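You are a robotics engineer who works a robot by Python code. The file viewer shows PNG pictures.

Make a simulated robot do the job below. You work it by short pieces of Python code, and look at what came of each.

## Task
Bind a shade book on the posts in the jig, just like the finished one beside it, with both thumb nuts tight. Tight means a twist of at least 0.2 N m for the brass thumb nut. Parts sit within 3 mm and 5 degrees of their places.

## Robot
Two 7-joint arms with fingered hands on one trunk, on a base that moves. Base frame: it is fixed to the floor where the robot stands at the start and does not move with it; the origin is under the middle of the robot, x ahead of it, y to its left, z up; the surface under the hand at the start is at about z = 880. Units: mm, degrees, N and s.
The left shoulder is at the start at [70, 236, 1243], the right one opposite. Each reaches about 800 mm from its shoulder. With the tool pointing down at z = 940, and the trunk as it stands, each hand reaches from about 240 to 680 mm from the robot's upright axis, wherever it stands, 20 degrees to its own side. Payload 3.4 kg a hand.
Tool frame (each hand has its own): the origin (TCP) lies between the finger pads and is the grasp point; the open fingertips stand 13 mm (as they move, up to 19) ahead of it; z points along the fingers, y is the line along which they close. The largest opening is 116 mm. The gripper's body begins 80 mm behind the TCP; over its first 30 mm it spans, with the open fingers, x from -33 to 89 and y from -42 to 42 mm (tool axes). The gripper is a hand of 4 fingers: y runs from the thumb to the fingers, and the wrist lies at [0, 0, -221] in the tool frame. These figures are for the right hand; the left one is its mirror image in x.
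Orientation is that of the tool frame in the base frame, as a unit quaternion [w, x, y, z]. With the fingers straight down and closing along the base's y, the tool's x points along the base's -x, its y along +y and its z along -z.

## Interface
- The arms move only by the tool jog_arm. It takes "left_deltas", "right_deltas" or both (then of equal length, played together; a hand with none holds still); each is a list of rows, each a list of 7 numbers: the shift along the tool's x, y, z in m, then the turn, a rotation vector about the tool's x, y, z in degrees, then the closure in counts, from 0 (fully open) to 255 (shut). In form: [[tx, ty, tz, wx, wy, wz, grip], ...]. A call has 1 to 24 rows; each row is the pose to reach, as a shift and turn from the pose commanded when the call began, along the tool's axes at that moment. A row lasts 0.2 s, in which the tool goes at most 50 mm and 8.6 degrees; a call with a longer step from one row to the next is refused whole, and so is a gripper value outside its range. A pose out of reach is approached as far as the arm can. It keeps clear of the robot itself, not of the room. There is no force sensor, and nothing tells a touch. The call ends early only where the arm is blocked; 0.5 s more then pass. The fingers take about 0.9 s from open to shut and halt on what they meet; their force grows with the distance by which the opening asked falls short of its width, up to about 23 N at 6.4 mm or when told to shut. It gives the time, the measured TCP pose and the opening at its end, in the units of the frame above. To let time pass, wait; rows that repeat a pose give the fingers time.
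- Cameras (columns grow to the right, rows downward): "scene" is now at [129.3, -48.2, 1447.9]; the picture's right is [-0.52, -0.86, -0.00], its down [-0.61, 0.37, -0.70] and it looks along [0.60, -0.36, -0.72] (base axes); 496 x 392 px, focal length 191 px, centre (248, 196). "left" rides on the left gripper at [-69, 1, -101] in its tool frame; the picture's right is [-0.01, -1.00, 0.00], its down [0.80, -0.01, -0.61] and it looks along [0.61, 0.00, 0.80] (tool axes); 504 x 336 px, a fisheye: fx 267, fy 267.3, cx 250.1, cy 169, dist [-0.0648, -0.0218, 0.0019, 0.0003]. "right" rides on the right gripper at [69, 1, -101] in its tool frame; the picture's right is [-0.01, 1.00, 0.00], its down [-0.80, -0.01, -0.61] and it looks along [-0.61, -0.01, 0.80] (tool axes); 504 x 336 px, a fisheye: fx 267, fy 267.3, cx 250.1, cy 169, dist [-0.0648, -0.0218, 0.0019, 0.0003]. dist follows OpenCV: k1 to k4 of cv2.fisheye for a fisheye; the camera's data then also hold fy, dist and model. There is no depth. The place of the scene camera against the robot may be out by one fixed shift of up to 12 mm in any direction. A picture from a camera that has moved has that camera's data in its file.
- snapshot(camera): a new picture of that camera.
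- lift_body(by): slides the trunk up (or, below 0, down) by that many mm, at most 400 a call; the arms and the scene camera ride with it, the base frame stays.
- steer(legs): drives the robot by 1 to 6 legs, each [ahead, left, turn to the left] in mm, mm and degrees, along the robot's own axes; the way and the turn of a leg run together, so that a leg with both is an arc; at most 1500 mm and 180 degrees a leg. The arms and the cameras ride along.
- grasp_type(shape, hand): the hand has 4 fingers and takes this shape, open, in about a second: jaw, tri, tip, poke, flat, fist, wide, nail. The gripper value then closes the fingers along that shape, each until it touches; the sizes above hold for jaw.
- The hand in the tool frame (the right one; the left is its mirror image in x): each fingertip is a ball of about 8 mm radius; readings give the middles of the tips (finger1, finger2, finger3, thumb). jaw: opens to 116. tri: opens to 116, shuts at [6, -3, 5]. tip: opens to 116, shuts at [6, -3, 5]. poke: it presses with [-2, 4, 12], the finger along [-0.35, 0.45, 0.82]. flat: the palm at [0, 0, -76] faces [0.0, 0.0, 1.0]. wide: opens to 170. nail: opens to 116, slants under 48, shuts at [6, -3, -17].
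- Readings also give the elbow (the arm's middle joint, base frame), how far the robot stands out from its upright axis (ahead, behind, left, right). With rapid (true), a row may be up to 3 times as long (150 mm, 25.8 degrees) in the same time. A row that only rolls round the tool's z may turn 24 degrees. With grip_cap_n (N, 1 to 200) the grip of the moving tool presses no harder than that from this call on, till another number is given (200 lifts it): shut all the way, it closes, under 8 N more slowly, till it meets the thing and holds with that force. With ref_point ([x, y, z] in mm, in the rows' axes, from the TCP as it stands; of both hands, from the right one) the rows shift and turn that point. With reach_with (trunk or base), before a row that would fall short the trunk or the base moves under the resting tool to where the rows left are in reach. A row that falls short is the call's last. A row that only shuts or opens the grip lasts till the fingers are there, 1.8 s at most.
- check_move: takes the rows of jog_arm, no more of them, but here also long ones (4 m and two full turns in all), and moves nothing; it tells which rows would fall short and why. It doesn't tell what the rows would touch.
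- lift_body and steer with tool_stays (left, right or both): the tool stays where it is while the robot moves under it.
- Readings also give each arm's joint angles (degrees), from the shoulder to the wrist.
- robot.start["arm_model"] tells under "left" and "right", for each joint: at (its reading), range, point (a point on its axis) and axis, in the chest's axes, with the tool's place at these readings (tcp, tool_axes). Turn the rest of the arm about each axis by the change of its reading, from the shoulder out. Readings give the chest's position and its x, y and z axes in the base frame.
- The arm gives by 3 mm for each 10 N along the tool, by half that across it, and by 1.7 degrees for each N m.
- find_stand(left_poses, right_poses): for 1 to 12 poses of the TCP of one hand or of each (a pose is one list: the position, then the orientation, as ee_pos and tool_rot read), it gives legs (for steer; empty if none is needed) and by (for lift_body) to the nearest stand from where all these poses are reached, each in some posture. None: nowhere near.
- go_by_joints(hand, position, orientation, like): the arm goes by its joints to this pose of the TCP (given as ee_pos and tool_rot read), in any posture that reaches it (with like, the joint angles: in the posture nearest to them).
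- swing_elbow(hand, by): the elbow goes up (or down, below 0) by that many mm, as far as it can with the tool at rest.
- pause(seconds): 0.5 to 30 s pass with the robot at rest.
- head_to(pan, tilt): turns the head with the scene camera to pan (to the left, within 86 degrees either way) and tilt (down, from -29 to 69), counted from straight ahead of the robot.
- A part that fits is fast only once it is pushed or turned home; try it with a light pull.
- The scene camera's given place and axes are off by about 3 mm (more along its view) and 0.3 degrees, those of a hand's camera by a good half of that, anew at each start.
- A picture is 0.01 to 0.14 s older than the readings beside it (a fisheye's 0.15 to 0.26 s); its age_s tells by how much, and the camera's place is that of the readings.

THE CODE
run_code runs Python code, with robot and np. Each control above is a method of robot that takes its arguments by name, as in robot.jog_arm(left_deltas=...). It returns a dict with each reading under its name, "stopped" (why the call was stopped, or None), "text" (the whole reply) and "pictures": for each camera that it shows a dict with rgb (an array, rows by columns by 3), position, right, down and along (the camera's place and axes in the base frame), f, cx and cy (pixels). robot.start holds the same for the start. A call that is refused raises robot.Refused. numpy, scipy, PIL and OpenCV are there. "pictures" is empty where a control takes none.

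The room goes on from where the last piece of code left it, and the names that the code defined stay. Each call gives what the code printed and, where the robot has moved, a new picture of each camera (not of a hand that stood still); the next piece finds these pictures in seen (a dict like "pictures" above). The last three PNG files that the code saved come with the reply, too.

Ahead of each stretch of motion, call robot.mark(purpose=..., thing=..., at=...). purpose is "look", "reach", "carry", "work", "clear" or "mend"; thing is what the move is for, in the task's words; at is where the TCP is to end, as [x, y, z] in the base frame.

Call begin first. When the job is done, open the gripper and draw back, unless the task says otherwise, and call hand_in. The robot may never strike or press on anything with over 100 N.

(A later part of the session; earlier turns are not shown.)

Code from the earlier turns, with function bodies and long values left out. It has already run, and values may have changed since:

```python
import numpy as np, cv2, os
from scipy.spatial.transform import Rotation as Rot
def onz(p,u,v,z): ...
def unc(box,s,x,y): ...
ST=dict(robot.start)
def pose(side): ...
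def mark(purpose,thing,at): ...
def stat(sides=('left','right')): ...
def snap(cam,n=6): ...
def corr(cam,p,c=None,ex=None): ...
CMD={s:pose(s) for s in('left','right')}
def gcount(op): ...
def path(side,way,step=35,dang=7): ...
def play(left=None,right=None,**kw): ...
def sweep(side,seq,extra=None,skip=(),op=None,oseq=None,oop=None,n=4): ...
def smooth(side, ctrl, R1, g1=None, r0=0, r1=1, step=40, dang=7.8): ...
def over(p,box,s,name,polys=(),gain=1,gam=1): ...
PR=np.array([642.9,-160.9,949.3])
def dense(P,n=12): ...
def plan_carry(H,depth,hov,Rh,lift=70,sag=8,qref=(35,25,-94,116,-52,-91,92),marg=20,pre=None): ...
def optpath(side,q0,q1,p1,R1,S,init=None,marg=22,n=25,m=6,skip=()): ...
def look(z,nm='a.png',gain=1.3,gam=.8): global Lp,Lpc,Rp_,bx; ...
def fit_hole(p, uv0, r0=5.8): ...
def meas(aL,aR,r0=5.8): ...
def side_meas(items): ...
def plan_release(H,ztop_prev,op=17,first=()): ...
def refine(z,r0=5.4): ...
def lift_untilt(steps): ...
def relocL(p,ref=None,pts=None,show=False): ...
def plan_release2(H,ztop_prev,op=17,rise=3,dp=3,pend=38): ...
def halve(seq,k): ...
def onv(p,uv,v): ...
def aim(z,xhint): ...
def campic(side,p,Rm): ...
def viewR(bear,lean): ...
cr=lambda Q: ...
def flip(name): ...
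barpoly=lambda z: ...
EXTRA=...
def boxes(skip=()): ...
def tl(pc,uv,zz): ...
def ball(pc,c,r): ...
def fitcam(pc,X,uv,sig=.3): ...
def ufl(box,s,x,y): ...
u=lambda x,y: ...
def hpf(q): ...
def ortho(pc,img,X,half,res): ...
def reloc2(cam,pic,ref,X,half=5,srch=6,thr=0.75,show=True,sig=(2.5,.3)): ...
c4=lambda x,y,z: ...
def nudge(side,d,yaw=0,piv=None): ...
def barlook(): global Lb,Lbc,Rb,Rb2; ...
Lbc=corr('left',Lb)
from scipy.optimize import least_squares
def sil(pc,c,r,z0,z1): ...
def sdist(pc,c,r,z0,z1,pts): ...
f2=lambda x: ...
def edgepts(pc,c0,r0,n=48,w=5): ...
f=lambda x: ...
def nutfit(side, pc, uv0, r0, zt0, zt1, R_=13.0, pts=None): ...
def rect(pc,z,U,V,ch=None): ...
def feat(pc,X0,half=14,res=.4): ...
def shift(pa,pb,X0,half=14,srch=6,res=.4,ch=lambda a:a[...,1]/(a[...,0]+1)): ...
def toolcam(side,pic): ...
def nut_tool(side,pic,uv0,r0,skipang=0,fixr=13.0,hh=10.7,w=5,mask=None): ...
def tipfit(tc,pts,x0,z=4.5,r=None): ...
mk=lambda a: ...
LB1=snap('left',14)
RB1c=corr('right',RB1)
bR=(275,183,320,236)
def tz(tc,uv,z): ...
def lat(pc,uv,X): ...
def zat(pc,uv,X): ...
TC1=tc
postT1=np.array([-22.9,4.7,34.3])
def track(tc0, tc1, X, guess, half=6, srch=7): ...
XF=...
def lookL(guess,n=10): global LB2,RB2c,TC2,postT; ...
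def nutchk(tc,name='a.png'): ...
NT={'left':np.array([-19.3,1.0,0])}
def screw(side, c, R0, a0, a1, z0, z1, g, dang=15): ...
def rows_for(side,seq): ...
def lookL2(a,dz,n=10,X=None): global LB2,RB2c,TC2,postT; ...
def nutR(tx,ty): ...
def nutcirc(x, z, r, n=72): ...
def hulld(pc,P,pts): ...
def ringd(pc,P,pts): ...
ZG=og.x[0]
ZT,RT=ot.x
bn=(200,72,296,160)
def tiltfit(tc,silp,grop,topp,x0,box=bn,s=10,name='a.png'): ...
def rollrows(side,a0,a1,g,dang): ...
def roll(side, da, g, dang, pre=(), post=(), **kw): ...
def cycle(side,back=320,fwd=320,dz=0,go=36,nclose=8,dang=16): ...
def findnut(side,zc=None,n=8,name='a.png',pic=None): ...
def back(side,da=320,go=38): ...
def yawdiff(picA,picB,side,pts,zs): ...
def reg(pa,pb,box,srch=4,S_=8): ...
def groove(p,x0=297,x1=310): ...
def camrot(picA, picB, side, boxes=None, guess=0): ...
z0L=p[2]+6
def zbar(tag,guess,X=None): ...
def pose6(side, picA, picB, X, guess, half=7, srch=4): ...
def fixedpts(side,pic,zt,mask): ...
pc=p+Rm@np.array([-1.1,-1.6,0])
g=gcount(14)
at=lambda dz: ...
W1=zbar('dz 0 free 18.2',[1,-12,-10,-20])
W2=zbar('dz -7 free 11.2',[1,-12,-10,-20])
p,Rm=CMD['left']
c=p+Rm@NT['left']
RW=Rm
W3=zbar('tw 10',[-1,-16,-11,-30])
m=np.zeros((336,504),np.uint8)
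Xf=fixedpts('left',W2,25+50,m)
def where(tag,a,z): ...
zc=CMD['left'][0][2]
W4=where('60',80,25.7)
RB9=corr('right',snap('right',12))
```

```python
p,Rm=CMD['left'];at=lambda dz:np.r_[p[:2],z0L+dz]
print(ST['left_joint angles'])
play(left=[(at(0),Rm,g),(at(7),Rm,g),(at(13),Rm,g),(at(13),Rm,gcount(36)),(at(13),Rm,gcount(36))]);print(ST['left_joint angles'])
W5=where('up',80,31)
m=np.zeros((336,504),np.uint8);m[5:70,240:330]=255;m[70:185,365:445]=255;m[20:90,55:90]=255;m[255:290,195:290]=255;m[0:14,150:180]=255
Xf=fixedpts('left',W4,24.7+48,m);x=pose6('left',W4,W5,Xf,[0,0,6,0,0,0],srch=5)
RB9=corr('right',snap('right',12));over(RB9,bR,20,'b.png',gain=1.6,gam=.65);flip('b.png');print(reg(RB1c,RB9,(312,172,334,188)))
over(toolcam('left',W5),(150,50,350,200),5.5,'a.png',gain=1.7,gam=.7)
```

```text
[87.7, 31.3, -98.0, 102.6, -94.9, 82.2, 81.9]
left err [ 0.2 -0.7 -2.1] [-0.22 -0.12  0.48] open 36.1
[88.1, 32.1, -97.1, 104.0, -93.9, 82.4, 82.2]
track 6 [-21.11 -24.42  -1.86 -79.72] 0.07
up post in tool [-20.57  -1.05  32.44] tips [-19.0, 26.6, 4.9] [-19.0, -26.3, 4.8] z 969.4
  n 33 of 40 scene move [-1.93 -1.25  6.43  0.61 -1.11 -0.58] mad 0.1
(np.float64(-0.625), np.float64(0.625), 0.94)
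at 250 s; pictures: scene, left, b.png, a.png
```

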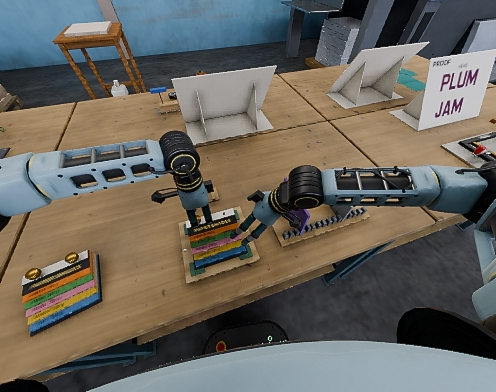

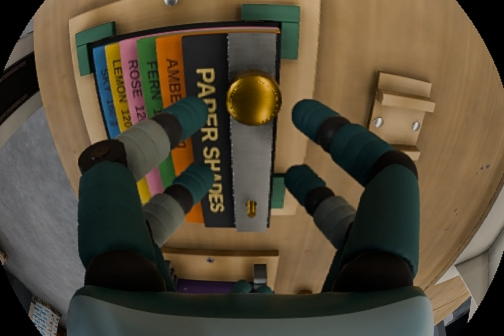

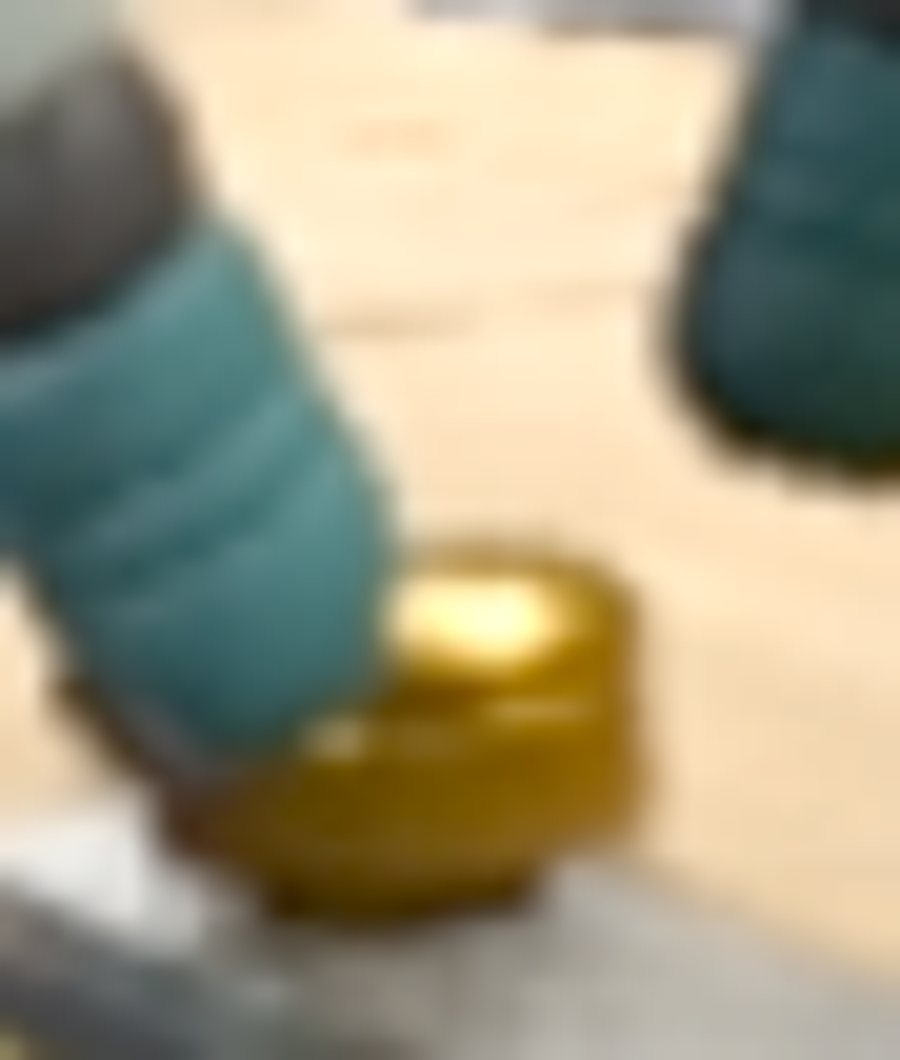

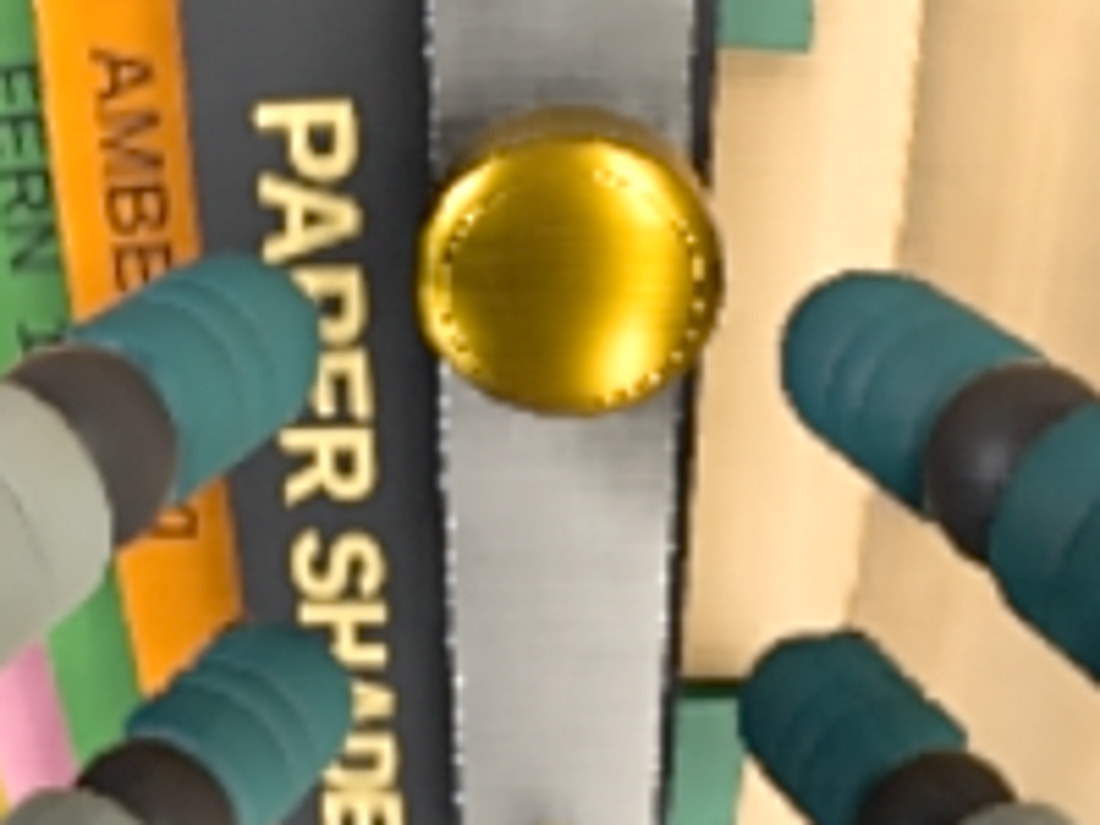

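```python
NB=np.array([735.,-426.,891.])
LB1c=corr('left',LB1)
print(onz(LB1c,27.5,198.5,891).round(1),onz(Lbc,*unc((270,265,330,305),18,543,440),891).round(1))
M=np.diag([1,-1,1.]);LW=M@CMD['right'][1]@np.diag([-1,1,1.]);LWp=np.array([590,-12,965.])
print(LW.round(2),np.linalg.det(LW))
EXTRA['nutA']=((628,-91,937),(656,-63,956))
az=np.radians(228);RNB=aim(np.array([0,0,-1.]),np.array([np.cos(az),np.sin(az),0]));print(RNB.round(2))
NT['right']=np.array([19.0,0,0])
tR=NB-RNB@NT['right']+[0,0,5+30]
seqL=smooth('left',[CMD['left'][0]+[0,15,30],(610,-20,1000),LWp],LW,gcount(60),r0=.15,r1=1,step=25)
seqR=smooth('right',[(650,-235,1010),(800,-290,1010),(755,-412,1000),tR],RNB,gcount(42),r0=0,r1=.7,step=35)
print(len(seqL),len(seqR));sweep('left',seqL,oseq=seqR,n=5);sweep('right',seqR,oseq=seqL,n=5)
r=robot.check_move(left_deltas=rows_for('left',seqL));print(r['text'][:250]);r=robot.check_move(right_deltas=rows_for('right',seqR));print(r['text'][:250])
```

```text
[ 731.7 -420.8  891. ] [ 731.2 -421.6  891. ]
[[ 0.52 -0.79  0.34]
 [-0.66 -0.62 -0.43]
 [ 0.54 -0.   -0.84]] 1.0000151400000008
[[-0.67 -0.74  0.  ]
 [-0.74  0.67  0.  ]
 [ 0.    0.   -1.  ]]
8 10
clear: [('nutA', (9.4, 0)), ('pL', (20.4, 0)), ('st5', (30.1, 0)), ('st3', (33.6, 7)), ('st2', (33.8, 7))]
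clear: [('purple', (24.6, 8)), ('rack', (32.6, 9)), ('table', (33.0, 9)), ('st2', (33.8, 0)), ('slots2', (34.9, 9))]
every row is in reach
left fingertips at the last pose, as now bent (base frame): [[518.0, -220.0, 949.0], [527.0, -250.0, 970.0], [577.0, -235.0, 970.0], [568.0, -205.0, 949.0]]
every row is in reach
right fingertips at the last pose, as now bent (base frame): [[499.0, -606.0, 920.0], [533.0, -589.0, 920.0], [592.0, -707.0, 920.0], [558.0, -724.0, 920.0]]
at 250 s; pictures: scene
```

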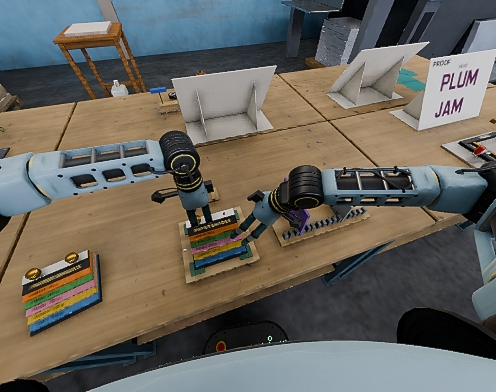

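```python
LW=Rot.from_matrix(LW).as_matrix()
NB=np.array([731.5,-421.2,891.]);tR=NB-RNB@NT['right']+[0,0,5+28]
seqL=smooth('left',[CMD['left'][0]+[0,15,30],(610,-20,1000),LWp],LW,gcount(60),r0=.15,r1=1,step=25)
seqR=smooth('right',[(650,-235,1010),(800,-290,1010),(755,-408,1000),tR],RNB,gcount(42),r0=0,r1=.7,step=35)
sweep('right',seqR,oseq=seqL,n=3)
mark('reach','second brass thumb nut',NB-RNB@NT['right']+[0,0,5])
play(left=seqL,right=seqR+[seqR[-1]],grip_cap_n=200);stat();print(ST['right_fingertips'])
RN1=snap('right',12);tcr=toolcam('right',RN1)
P,Rr=pose('right');zc=P[2]-890.3;print('expected head z in tool',zc)
over(tcr,(150,40,350,200),5.5,'a.png',[(ball(tcr,np.array(t),7.7),'red') for t in ST['right_fingertips']],gain=1.5,gam=.8)
```

```text
clear: [('purple', (20.2, 9)), ('rack', (28.8, 9)), ('table', (31.0, 9))]
left err [0.1 0.6 0.4] [-0.17 -0.09  0.01] open 59.3
right err [ 2.8  3.2 -1.8] [0.35 0.1  0.22] open 41.7
t 253.6 stand [ 190.  -100.7   -9.8 1247.3]
left [590.1 -11.4 965.4] x [ 0.52 -0.66  0.55] z [ 0.34 -0.43 -0.84] open 59.3 q [73.9, 79.0, -98.0, 143.7, -129.1, 49.5, 123.1] elbow [ 421.  367. 1220.]
right [ 747.  -403.9  922.2] x [-0.67 -0.75 -0.  ] z [-0.    0.01 -1.  ] open 41.7 q [81.8, 26.0, -95.6, 55.7, 89.3, -78.1, -117.9] elbow [ 457. -480. 1205.]
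[[19.2, 28.7, 4.7], [-18.8, 29.1, 5.4], [-19.2, -28.6, 5.1], [18.8, -29.6, 4.9]]
expected head z in tool 31.90000000000009
at 254 s; pictures: scene, right, left, a.png
```

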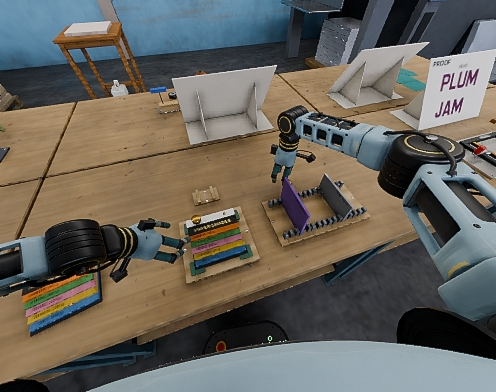

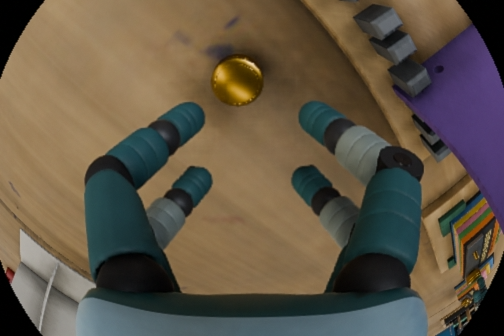

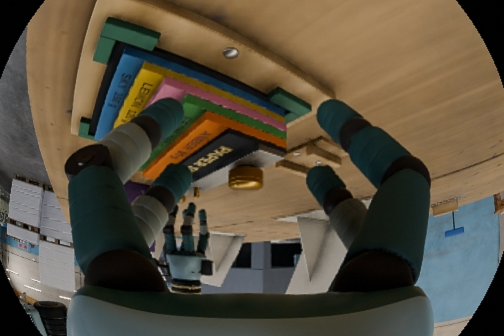

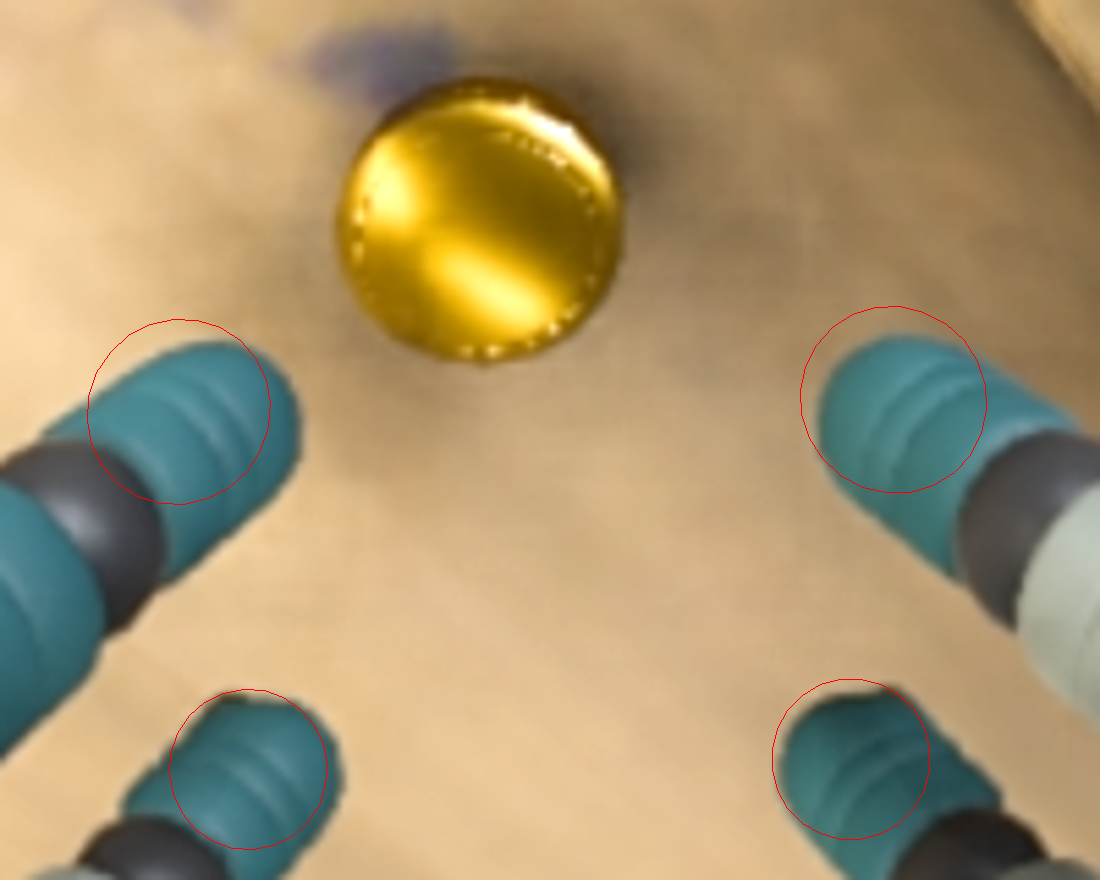

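```python
bq=(150,40,350,200);U_=lambda pts:[unc(bq,5.5,*p) for p in pts]
TP=[U_([(215,340),(265,352),(295,395),(301,440),(285,488)]),U_([(905,333),(855,347),(824,385),(818,425),(835,470)]),U_([(290,700),(325,725),(343,770),(335,815)]),U_([(835,700),(798,722),(780,768),(790,812)])]
for z in(3,5,7):
    print(z,[tipfit(tcr,p,x0,z=z,r=7.7)[0][:2] for p,x0 in zip(TP,[(19,-28),(19,28),(-19,-28),(-19,28)])])
e=edgepts(tcr,np.array(unc(bq,5.5,481,221)),26.,w=4);aa=np.linspace(0,360,48,endpoint=False);e=e[(aa<200)|(aa>330)]
def nfit(tc,e,z=None,x0=(19,0,20)):
    def f(x,z): X=np.r_[x[:2],z,0,0];return hulld(tc,np.vstack([nutcirc(X,-5.35,12.9),nutcirc(X,5.35,13),nutcirc(X,ZT,RT)]),e)
    o=least_squares(lambda x:f(x,x[2] if z is None else z),x0,loss='soft_l1',f_scale=.3);X=o.x.copy()
    if z is not None: X[2]=z
    print(X.round(2),np.median(np.abs(o.fun)).round(2));return X
X=nfit(tcr,e);X=nfit(tcr,e,z=30)
over(tcr,(200,45,280,115),13,'a.png',[(nutcirc(np.r_[X,0,0],z,r),'red') for z,r in((-5.35,13),(5.35,13),(ZT,RT))]+[(nutcirc(np.r_[X,0,0],ZG,13),'cyan')],gain=1.5,gam=.8)
LW0=corr('left',snap('left',16));bL=(180,135,300,205);over(LW0,bL,11,'b.png',gain=1.6,gam=.7);flip('b.png')
```

```text
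3 [array([ 17.6 , -26.69]), array([17.78, 30.12]), array([-18.45, -26.67]), array([-18.89,  29.73])]
5 [array([ 16.71, -27.05]), array([16.9 , 30.49]), array([-20.04, -27.04]), array([-20.47,  30.09])]
7 [array([ 15.82, -27.42]), array([16.01, 30.86]), array([-21.62, -27.41]), array([-22.06,  30.44])]
[27.28 -5.31 27.67] 0.17
[26.19 -5.45 30.  ] 0.16
at 254 s; pictures: a.png, b.png
```

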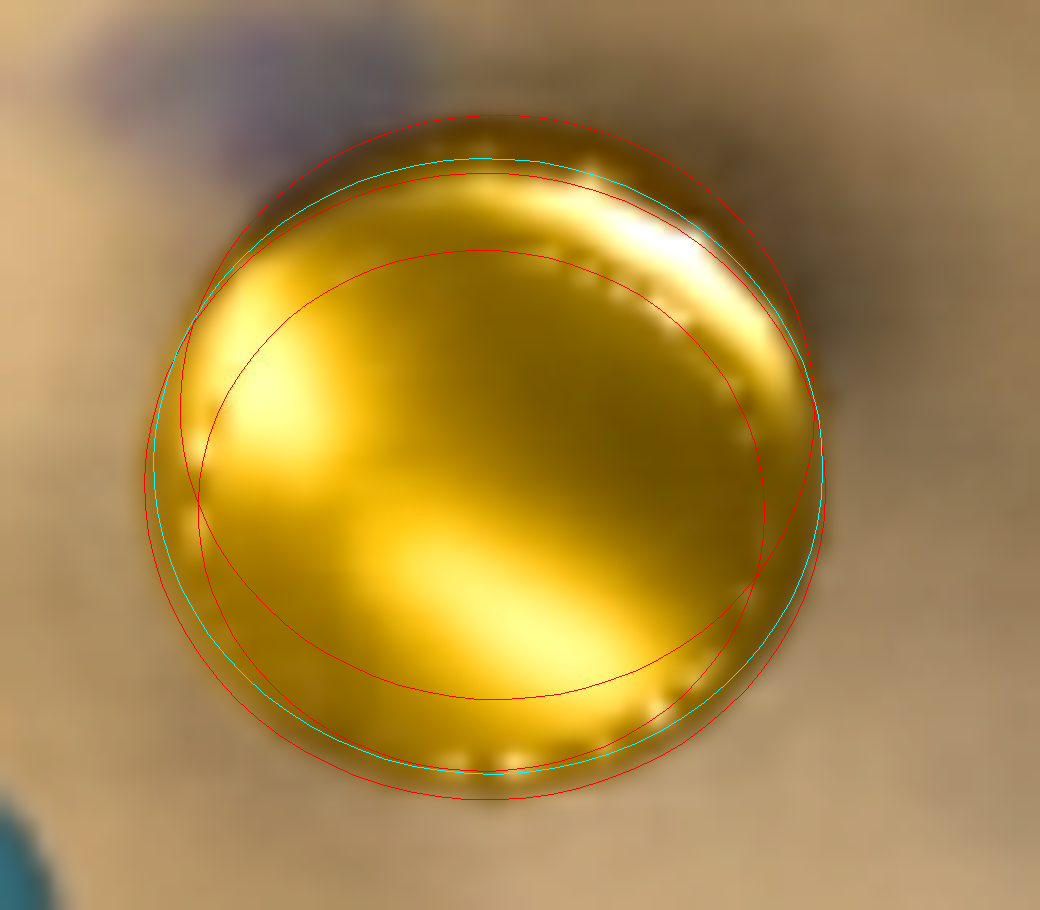

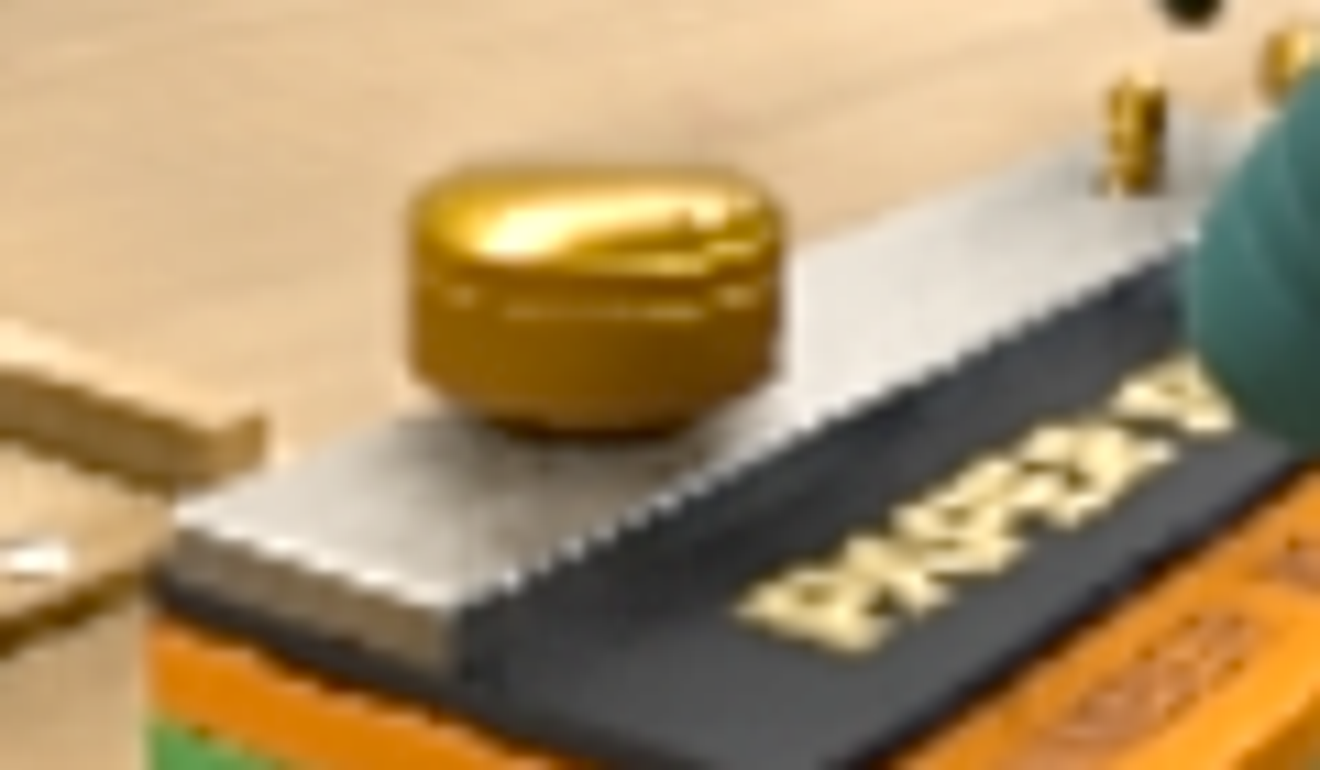

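```python
p,Rm=CMD['right'];d=np.array([10.4,-7.1,21.5]);g=gcount(38)
seq=smooth('right',[p+Rm@(d*[1,1,.25]),p+Rm@d],Rm,g,step=7)
sweep('right',seq,n=4)
play(right=seq+[seq[-1]]);stat();print(ST['right_fingertips'])
RN2=snap('right',12);tcr=toolcam('right',RN2)
X=findnut('right',7.5,pic=RN2)
```

```text
clear: [('table', (9.5, 3)), ('rack', (17.3, 3)), ('purple', (21.2, 0)), ('slots2', (22.7, 3))]
right err [ 1.2  1.5 -1.9] [0.35 0.1  0.22] open 38.3
t 254.7 stand [ 190.  -100.7   -9.8 1247.3]
left [590.2 -11.5 965.4] x [ 0.52 -0.66  0.55] z [ 0.34 -0.43 -0.84] open 59.3 q [73.9, 79.0, -98.0, 143.7, -129.1, 49.5, 123.1] elbow [ 421.  367. 1220.]
right [ 743.7 -418.1  900.6] x [-0.67 -0.75 -0.  ] z [-0.    0.01 -1.  ] open 38.3 q [79.5, 26.7, -95.5, 54.1, 88.6, -76.1, -120.1] elbow [ 449. -483. 1196.]
[[19.1, 27.8, 4.5], [-19.7, 26.6, 5.0], [-18.9, -26.6, 4.9], [19.2, -27.2, 5.5]]
nut free-z [13.73  2.06 10.12] used [15.45  2.02  7.5 ] rms 0.22
at 255 s; pictures: scene, right, a.png
```

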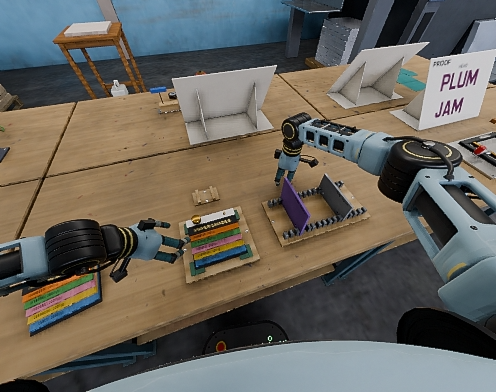

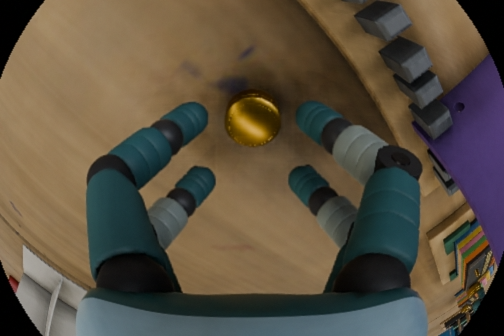

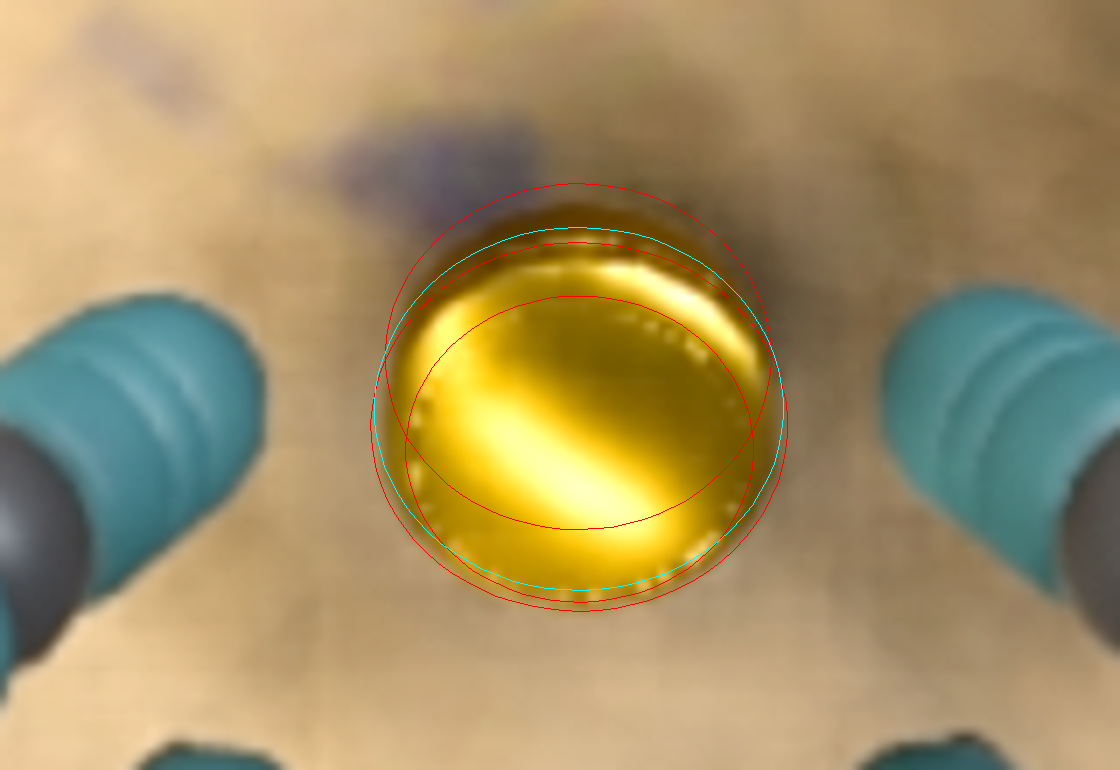

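```python
p,Rm=CMD['right'];d=np.array([-2.4,0.3,3.3])
play(right=[(p+Rm@d,Rm,g)]*3);stat()
RN3=snap('right',12);tcr=toolcam('right',RN3)
e=edgepts(tcr,np.array([252.5,116.5]),30.,w=5);e=e[(aa<200)|(aa>330)];X=nfit(tcr,e,x0=(16,2,7))
X=findnut('right',7.0,pic=RN3)
```

```text
right err [-1.   0.6 -0.7] [0.25 0.04 0.22] open 38.2
t 255.4 stand [ 190.  -100.7   -9.8 1247.3]
left [590.1 -11.4 965.3] x [ 0.52 -0.66  0.55] z [ 0.34 -0.43 -0.84] open 59.3 q [73.9, 79.0, -98.0, 143.7, -129.1, 49.5, 123.1] elbow [ 421.  367. 1220.]
right [ 742.9 -417.   898.5] x [-0.67 -0.75 -0.  ] z [-0.  0. -1.] open 38.2 q [79.2, 26.5, -95.6, 54.0, 88.5, -75.8, -119.9] elbow [ 452. -483. 1196.]
[14.68  1.11  6.37] 0.35
nut free-z [14.84  0.94  5.22] used [13.62  0.89  7.  ] rms 0.18
at 255 s; pictures: scene, a.png
```

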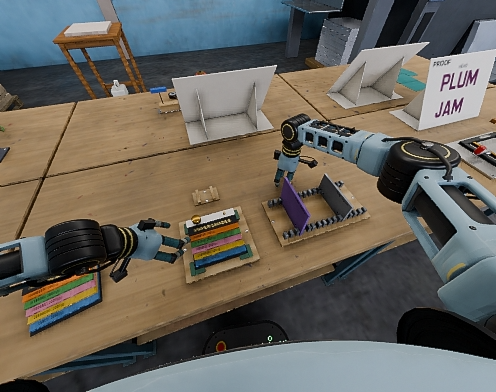

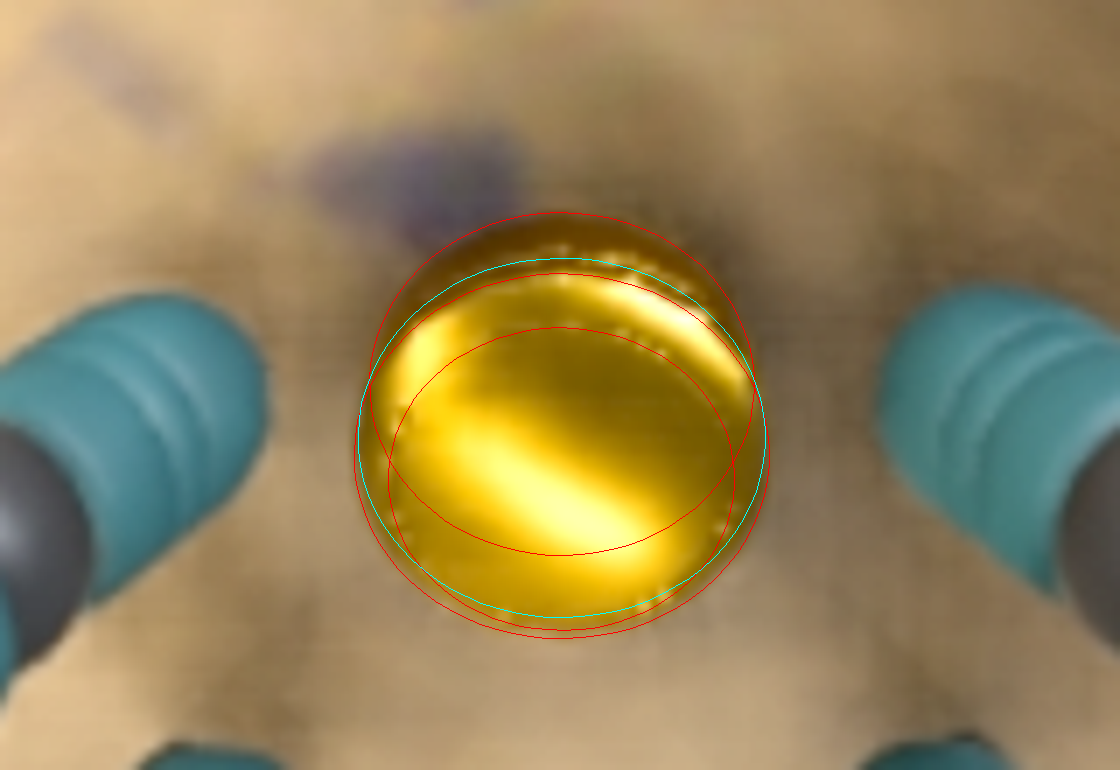

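```python
p,Rm=CMD['right'];p1=p+Rm@np.array([-1.6,-0.6,0]);GP=gcount(19)
play(right=[(p1,Rm,g),(p1,Rm,g)]+[(p1,Rm,GP)]*4,grip_cap_n=200);print(ST['right_fingertips'])
RN4=snap('right',10);X=findnut('right',6.0,pic=RN4)
```

```text
right err [-1.   2.6  0.6] [0.35 0.1  0.22] open 19.5
[[19.1, 18.2, 4.9], [-18.7, 9.6, 2.1], [-19.0, -8.4, 1.8], [18.1, -19.7, 5.3]]
nut free-z [ 9.15  0.74 14.1 ] used [14.8   0.72  6.  ] rms 0.98
at 258 s; pictures: scene, right, a.png
```

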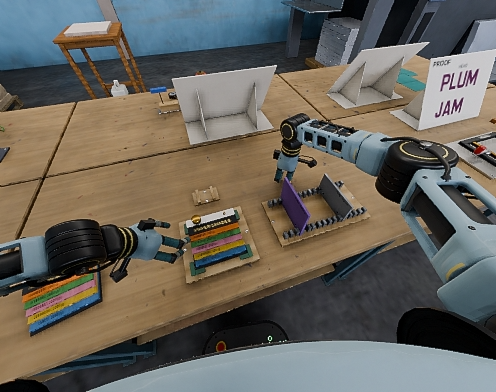

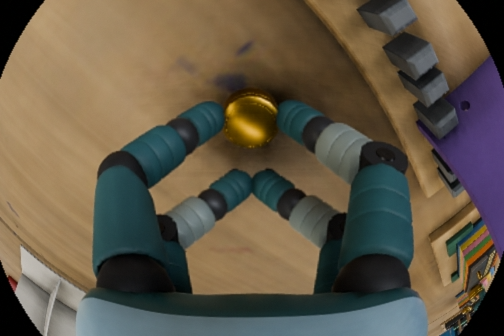

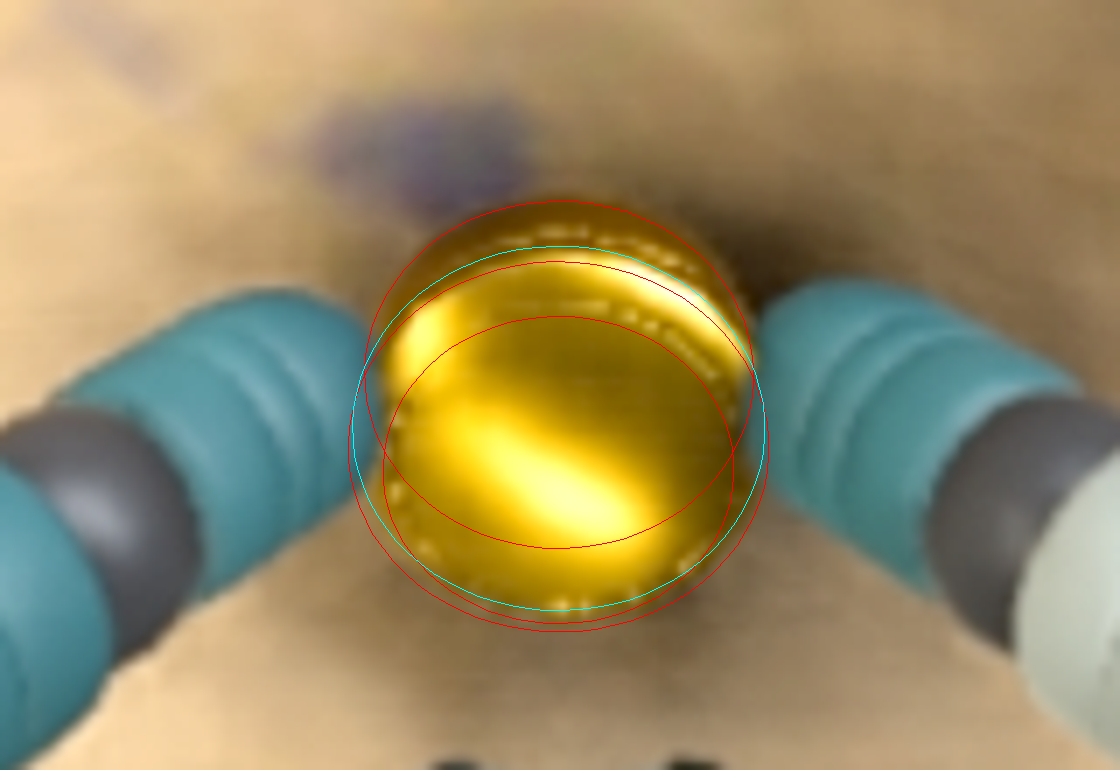

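```python
p,Rm=CMD['right']
mark('carry','second brass thumb nut',PR+[-13,14,20])
play(right=[(p,Rm,GP)]+path('right',[(p+[0,0,4],Rm,GP,4),(p+[0,0,20],Rm,GP,8),(p+[4,0,40],Rm,GP,21)]));print(ST['right_fingertips'],ST['right_opening'])
RN5=snap('right',12);tcr=toolcam('right',RN5)
over(tcr,bn,10,'a.png',gain=1.5,gam=.8)
LW1=corr('left',snap('left',10));over(LW1,(150,170,240,250),10,'b.png',gain=1.6,gam=.7);flip('b.png')
```

```text
right err [-0.3  2.7  0.4] [0.35 0.1  0.22] open 20.7
[[19.1, 18.2, 4.9], [-18.7, 9.6, 2.1], [-19.0, -8.4, 1.8], [19.0, -19.5, 4.2]] 20.7
at 259 s; pictures: scene, right, a.png, b.png
```

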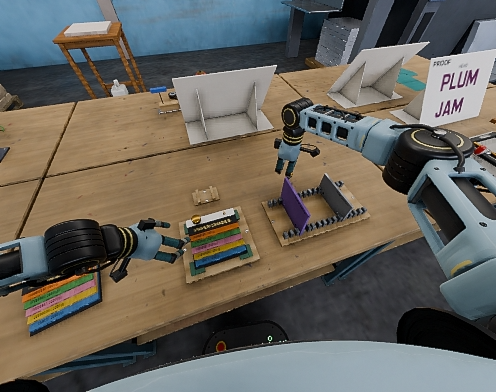

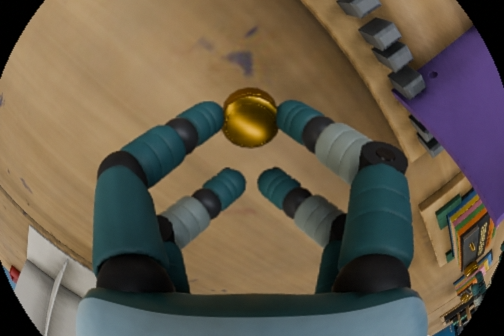

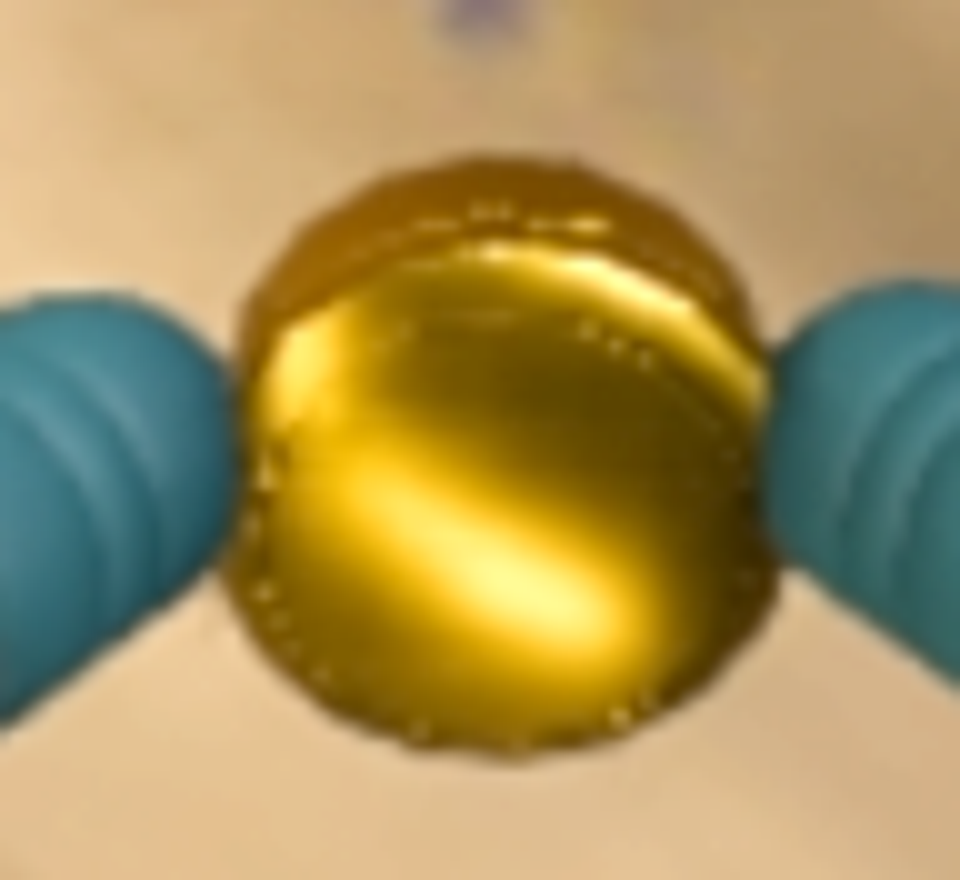

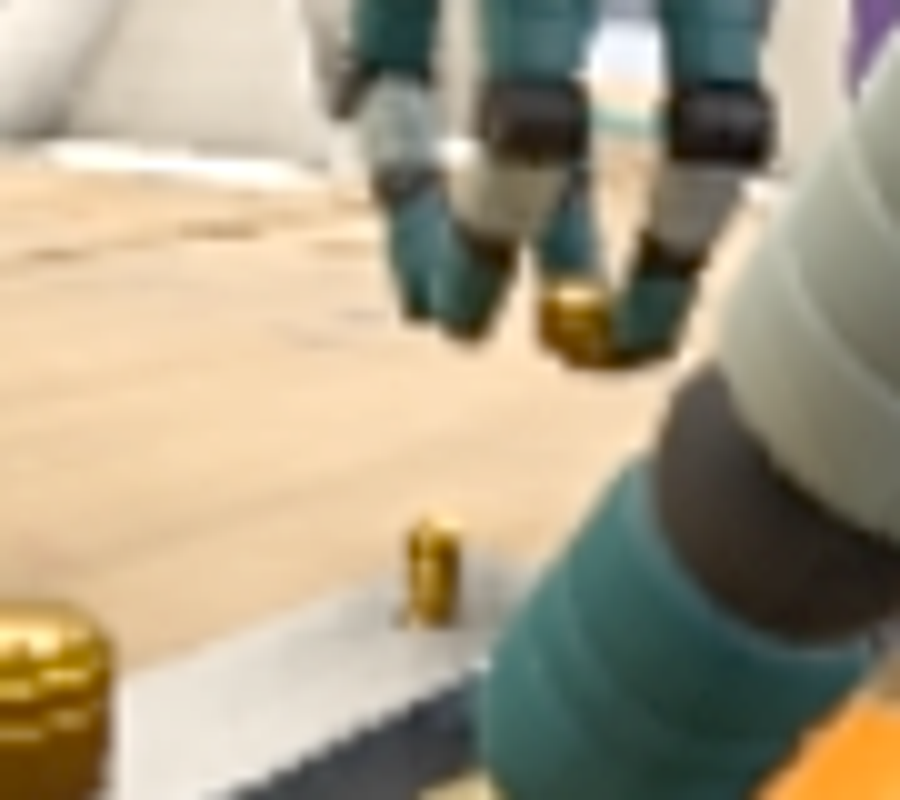

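```python
def tiltfit2(tc,silp,grop,topp,x0,box=bn,s=10,name='a.png',wz=.02):
    S_=[unc(box,s,*p) for p in silp];G=[unc(box,s,*p) for p in grop];Tp=[unc(box,s,*p) for p in topp]
    def f(x): return np.r_[hulld(tc,np.vstack([nutcirc(x,-5.35,12.8),nutcirc(x,5.35,13),nutcirc(x,ZT,RT)]),S_),ringd(tc,nutcirc(x,ZG,13,720),G),ringd(tc,nutcirc(x,ZT,RT,720),Tp),(x[2]-x0[2])*wz]
    o=least_squares(f,x0,loss='soft_l1',f_scale=.4);x=o.x
    base=x[:3]+nutR(x[3],x[4])@[0,0,9.35];print('nut',x.round(2),'base',base.round(2),'rms',np.std(o.fun).round(2))
    over(tc,box,s,name,[(nutcirc(x,z,r),'red') for z,r in((-5.35,13),(5.35,13),(ZT,RT))]+[(nutcirc(x,ZG,13),'cyan')],gain=1.5,gam=.8);return x,base
xB,baseB=tiltfit2(tcr,[(500,150),(400,170),(320,215),(255,290),(600,172),(690,232),(745,305),(225,590),(265,665),(345,730),(430,755),(510,762),(600,745),(700,688),(765,620)],[(345,252),(430,225),(490,212),(590,226),(660,262),(705,295)],[(265,475),(252,525),(265,595),(325,673),(420,730),(520,742),(620,715),(647,700),(748,575),(735,455),(645,360),(590,332),(490,318),(405,330)],[15,1,7,0,0])
az=np.radians(310);RPB=aim(np.array([0,0,-1.]),np.array([np.cos(az),np.sin(az),0]))
tg=PR-RPB@np.array([17.5,0,0])+[-1,-2,0];tg[2]=947.7+baseB[2]+15
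seq=smooth('right',[(770,-400,1010),(740,-170,1030),(tg[0]+5,tg[1],1010),tg],RPB,GP,r0=.2,r1=.95,step=35)
print(tg,len(seq));sweep('right',seq,extra=np.array([[18,0,9,14]]),op=20,n=6)
r=robot.check_move(right_deltas=rows_for('right',seq));print(r['text'][:250])
```

```text
nut [14.7   0.67  7.82  1.36 -0.62] base [14.6   0.45 17.16] rms 0.3
[ 630.65 -149.49  979.86] 13
clear: [('pR', (6.9, 12)), ('st5', (23.9, 12)), ('purple', (28.0, 1)), ('st4', (29.0, 12)), ('nutA', (29.5, 12)), ('st3', (35.5, 12))]
every row is in reach
right fingertips at the last pose, as now bent (base frame): [[521.0, -393.0, 974.0], [517.0, -354.0, 977.0], [534.0, -349.0, 977.0], [556.0, -381.0, 975.0]]
at 259 s; pictures: scene, a.png
```

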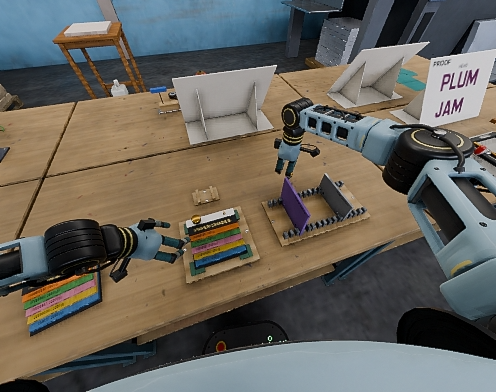

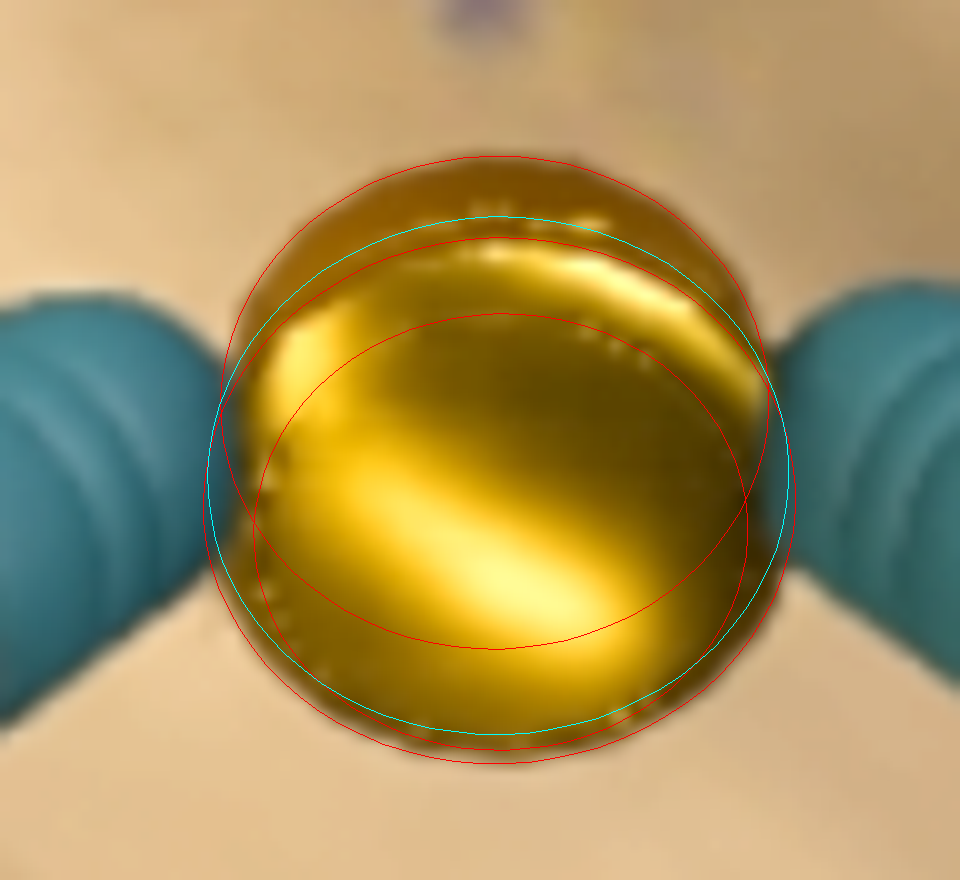

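```python
play(right=seq+[seq[-1]]);stat();print(ST['right_fingertips'],ST["right joints allow a turn about the tool's z of"])
RP1=snap('right',14);TR1=toolcam('right',RP1)
over(TR1,(0,0,504,336),2.5,'c.png',gain=1.3,gam=.8)
bA2=(222,62,276,104);over(TR1,bA2,20,'a.png',gain=1.6,gam=.7)
bLW=(175,165,222,225);LW1=corr('left',snap('left',14));over(LW1,bLW,18,'b.png',gain=1.6,gam=.7);flip('b.png')
```

```text
right err [-1.  -1.  -2.3] [-0.11  0.03  0.2 ] open 20.7
t 263.7 stand [ 190.  -100.7   -9.8 1247.1]
left [590.3 -10.9 965.3] x [ 0.52 -0.66  0.55] z [ 0.34 -0.43 -0.84] open 59.3 q [73.7, 78.8, -98.1, 143.5, -129.5, 49.3, 123.2] elbow [ 421.  368. 1220.]
right [ 629.6 -150.4  977.6] x [ 0.65 -0.76  0.  ] z [-0. -0. -1.] open 20.7 q [88.1, 11.6, -96.0, 88.6, 88.1, -83.6, -152.6] elbow [ 483. -420. 1237.]
[[19.1, 18.2, 4.9], [-18.9, 11.6, 2.9], [-18.3, -11.9, 2.7], [18.9, -19.2, 5.1]] [320.0, -10.0]
at 264 s; pictures: scene, right, c.png, a.png, b.png
```

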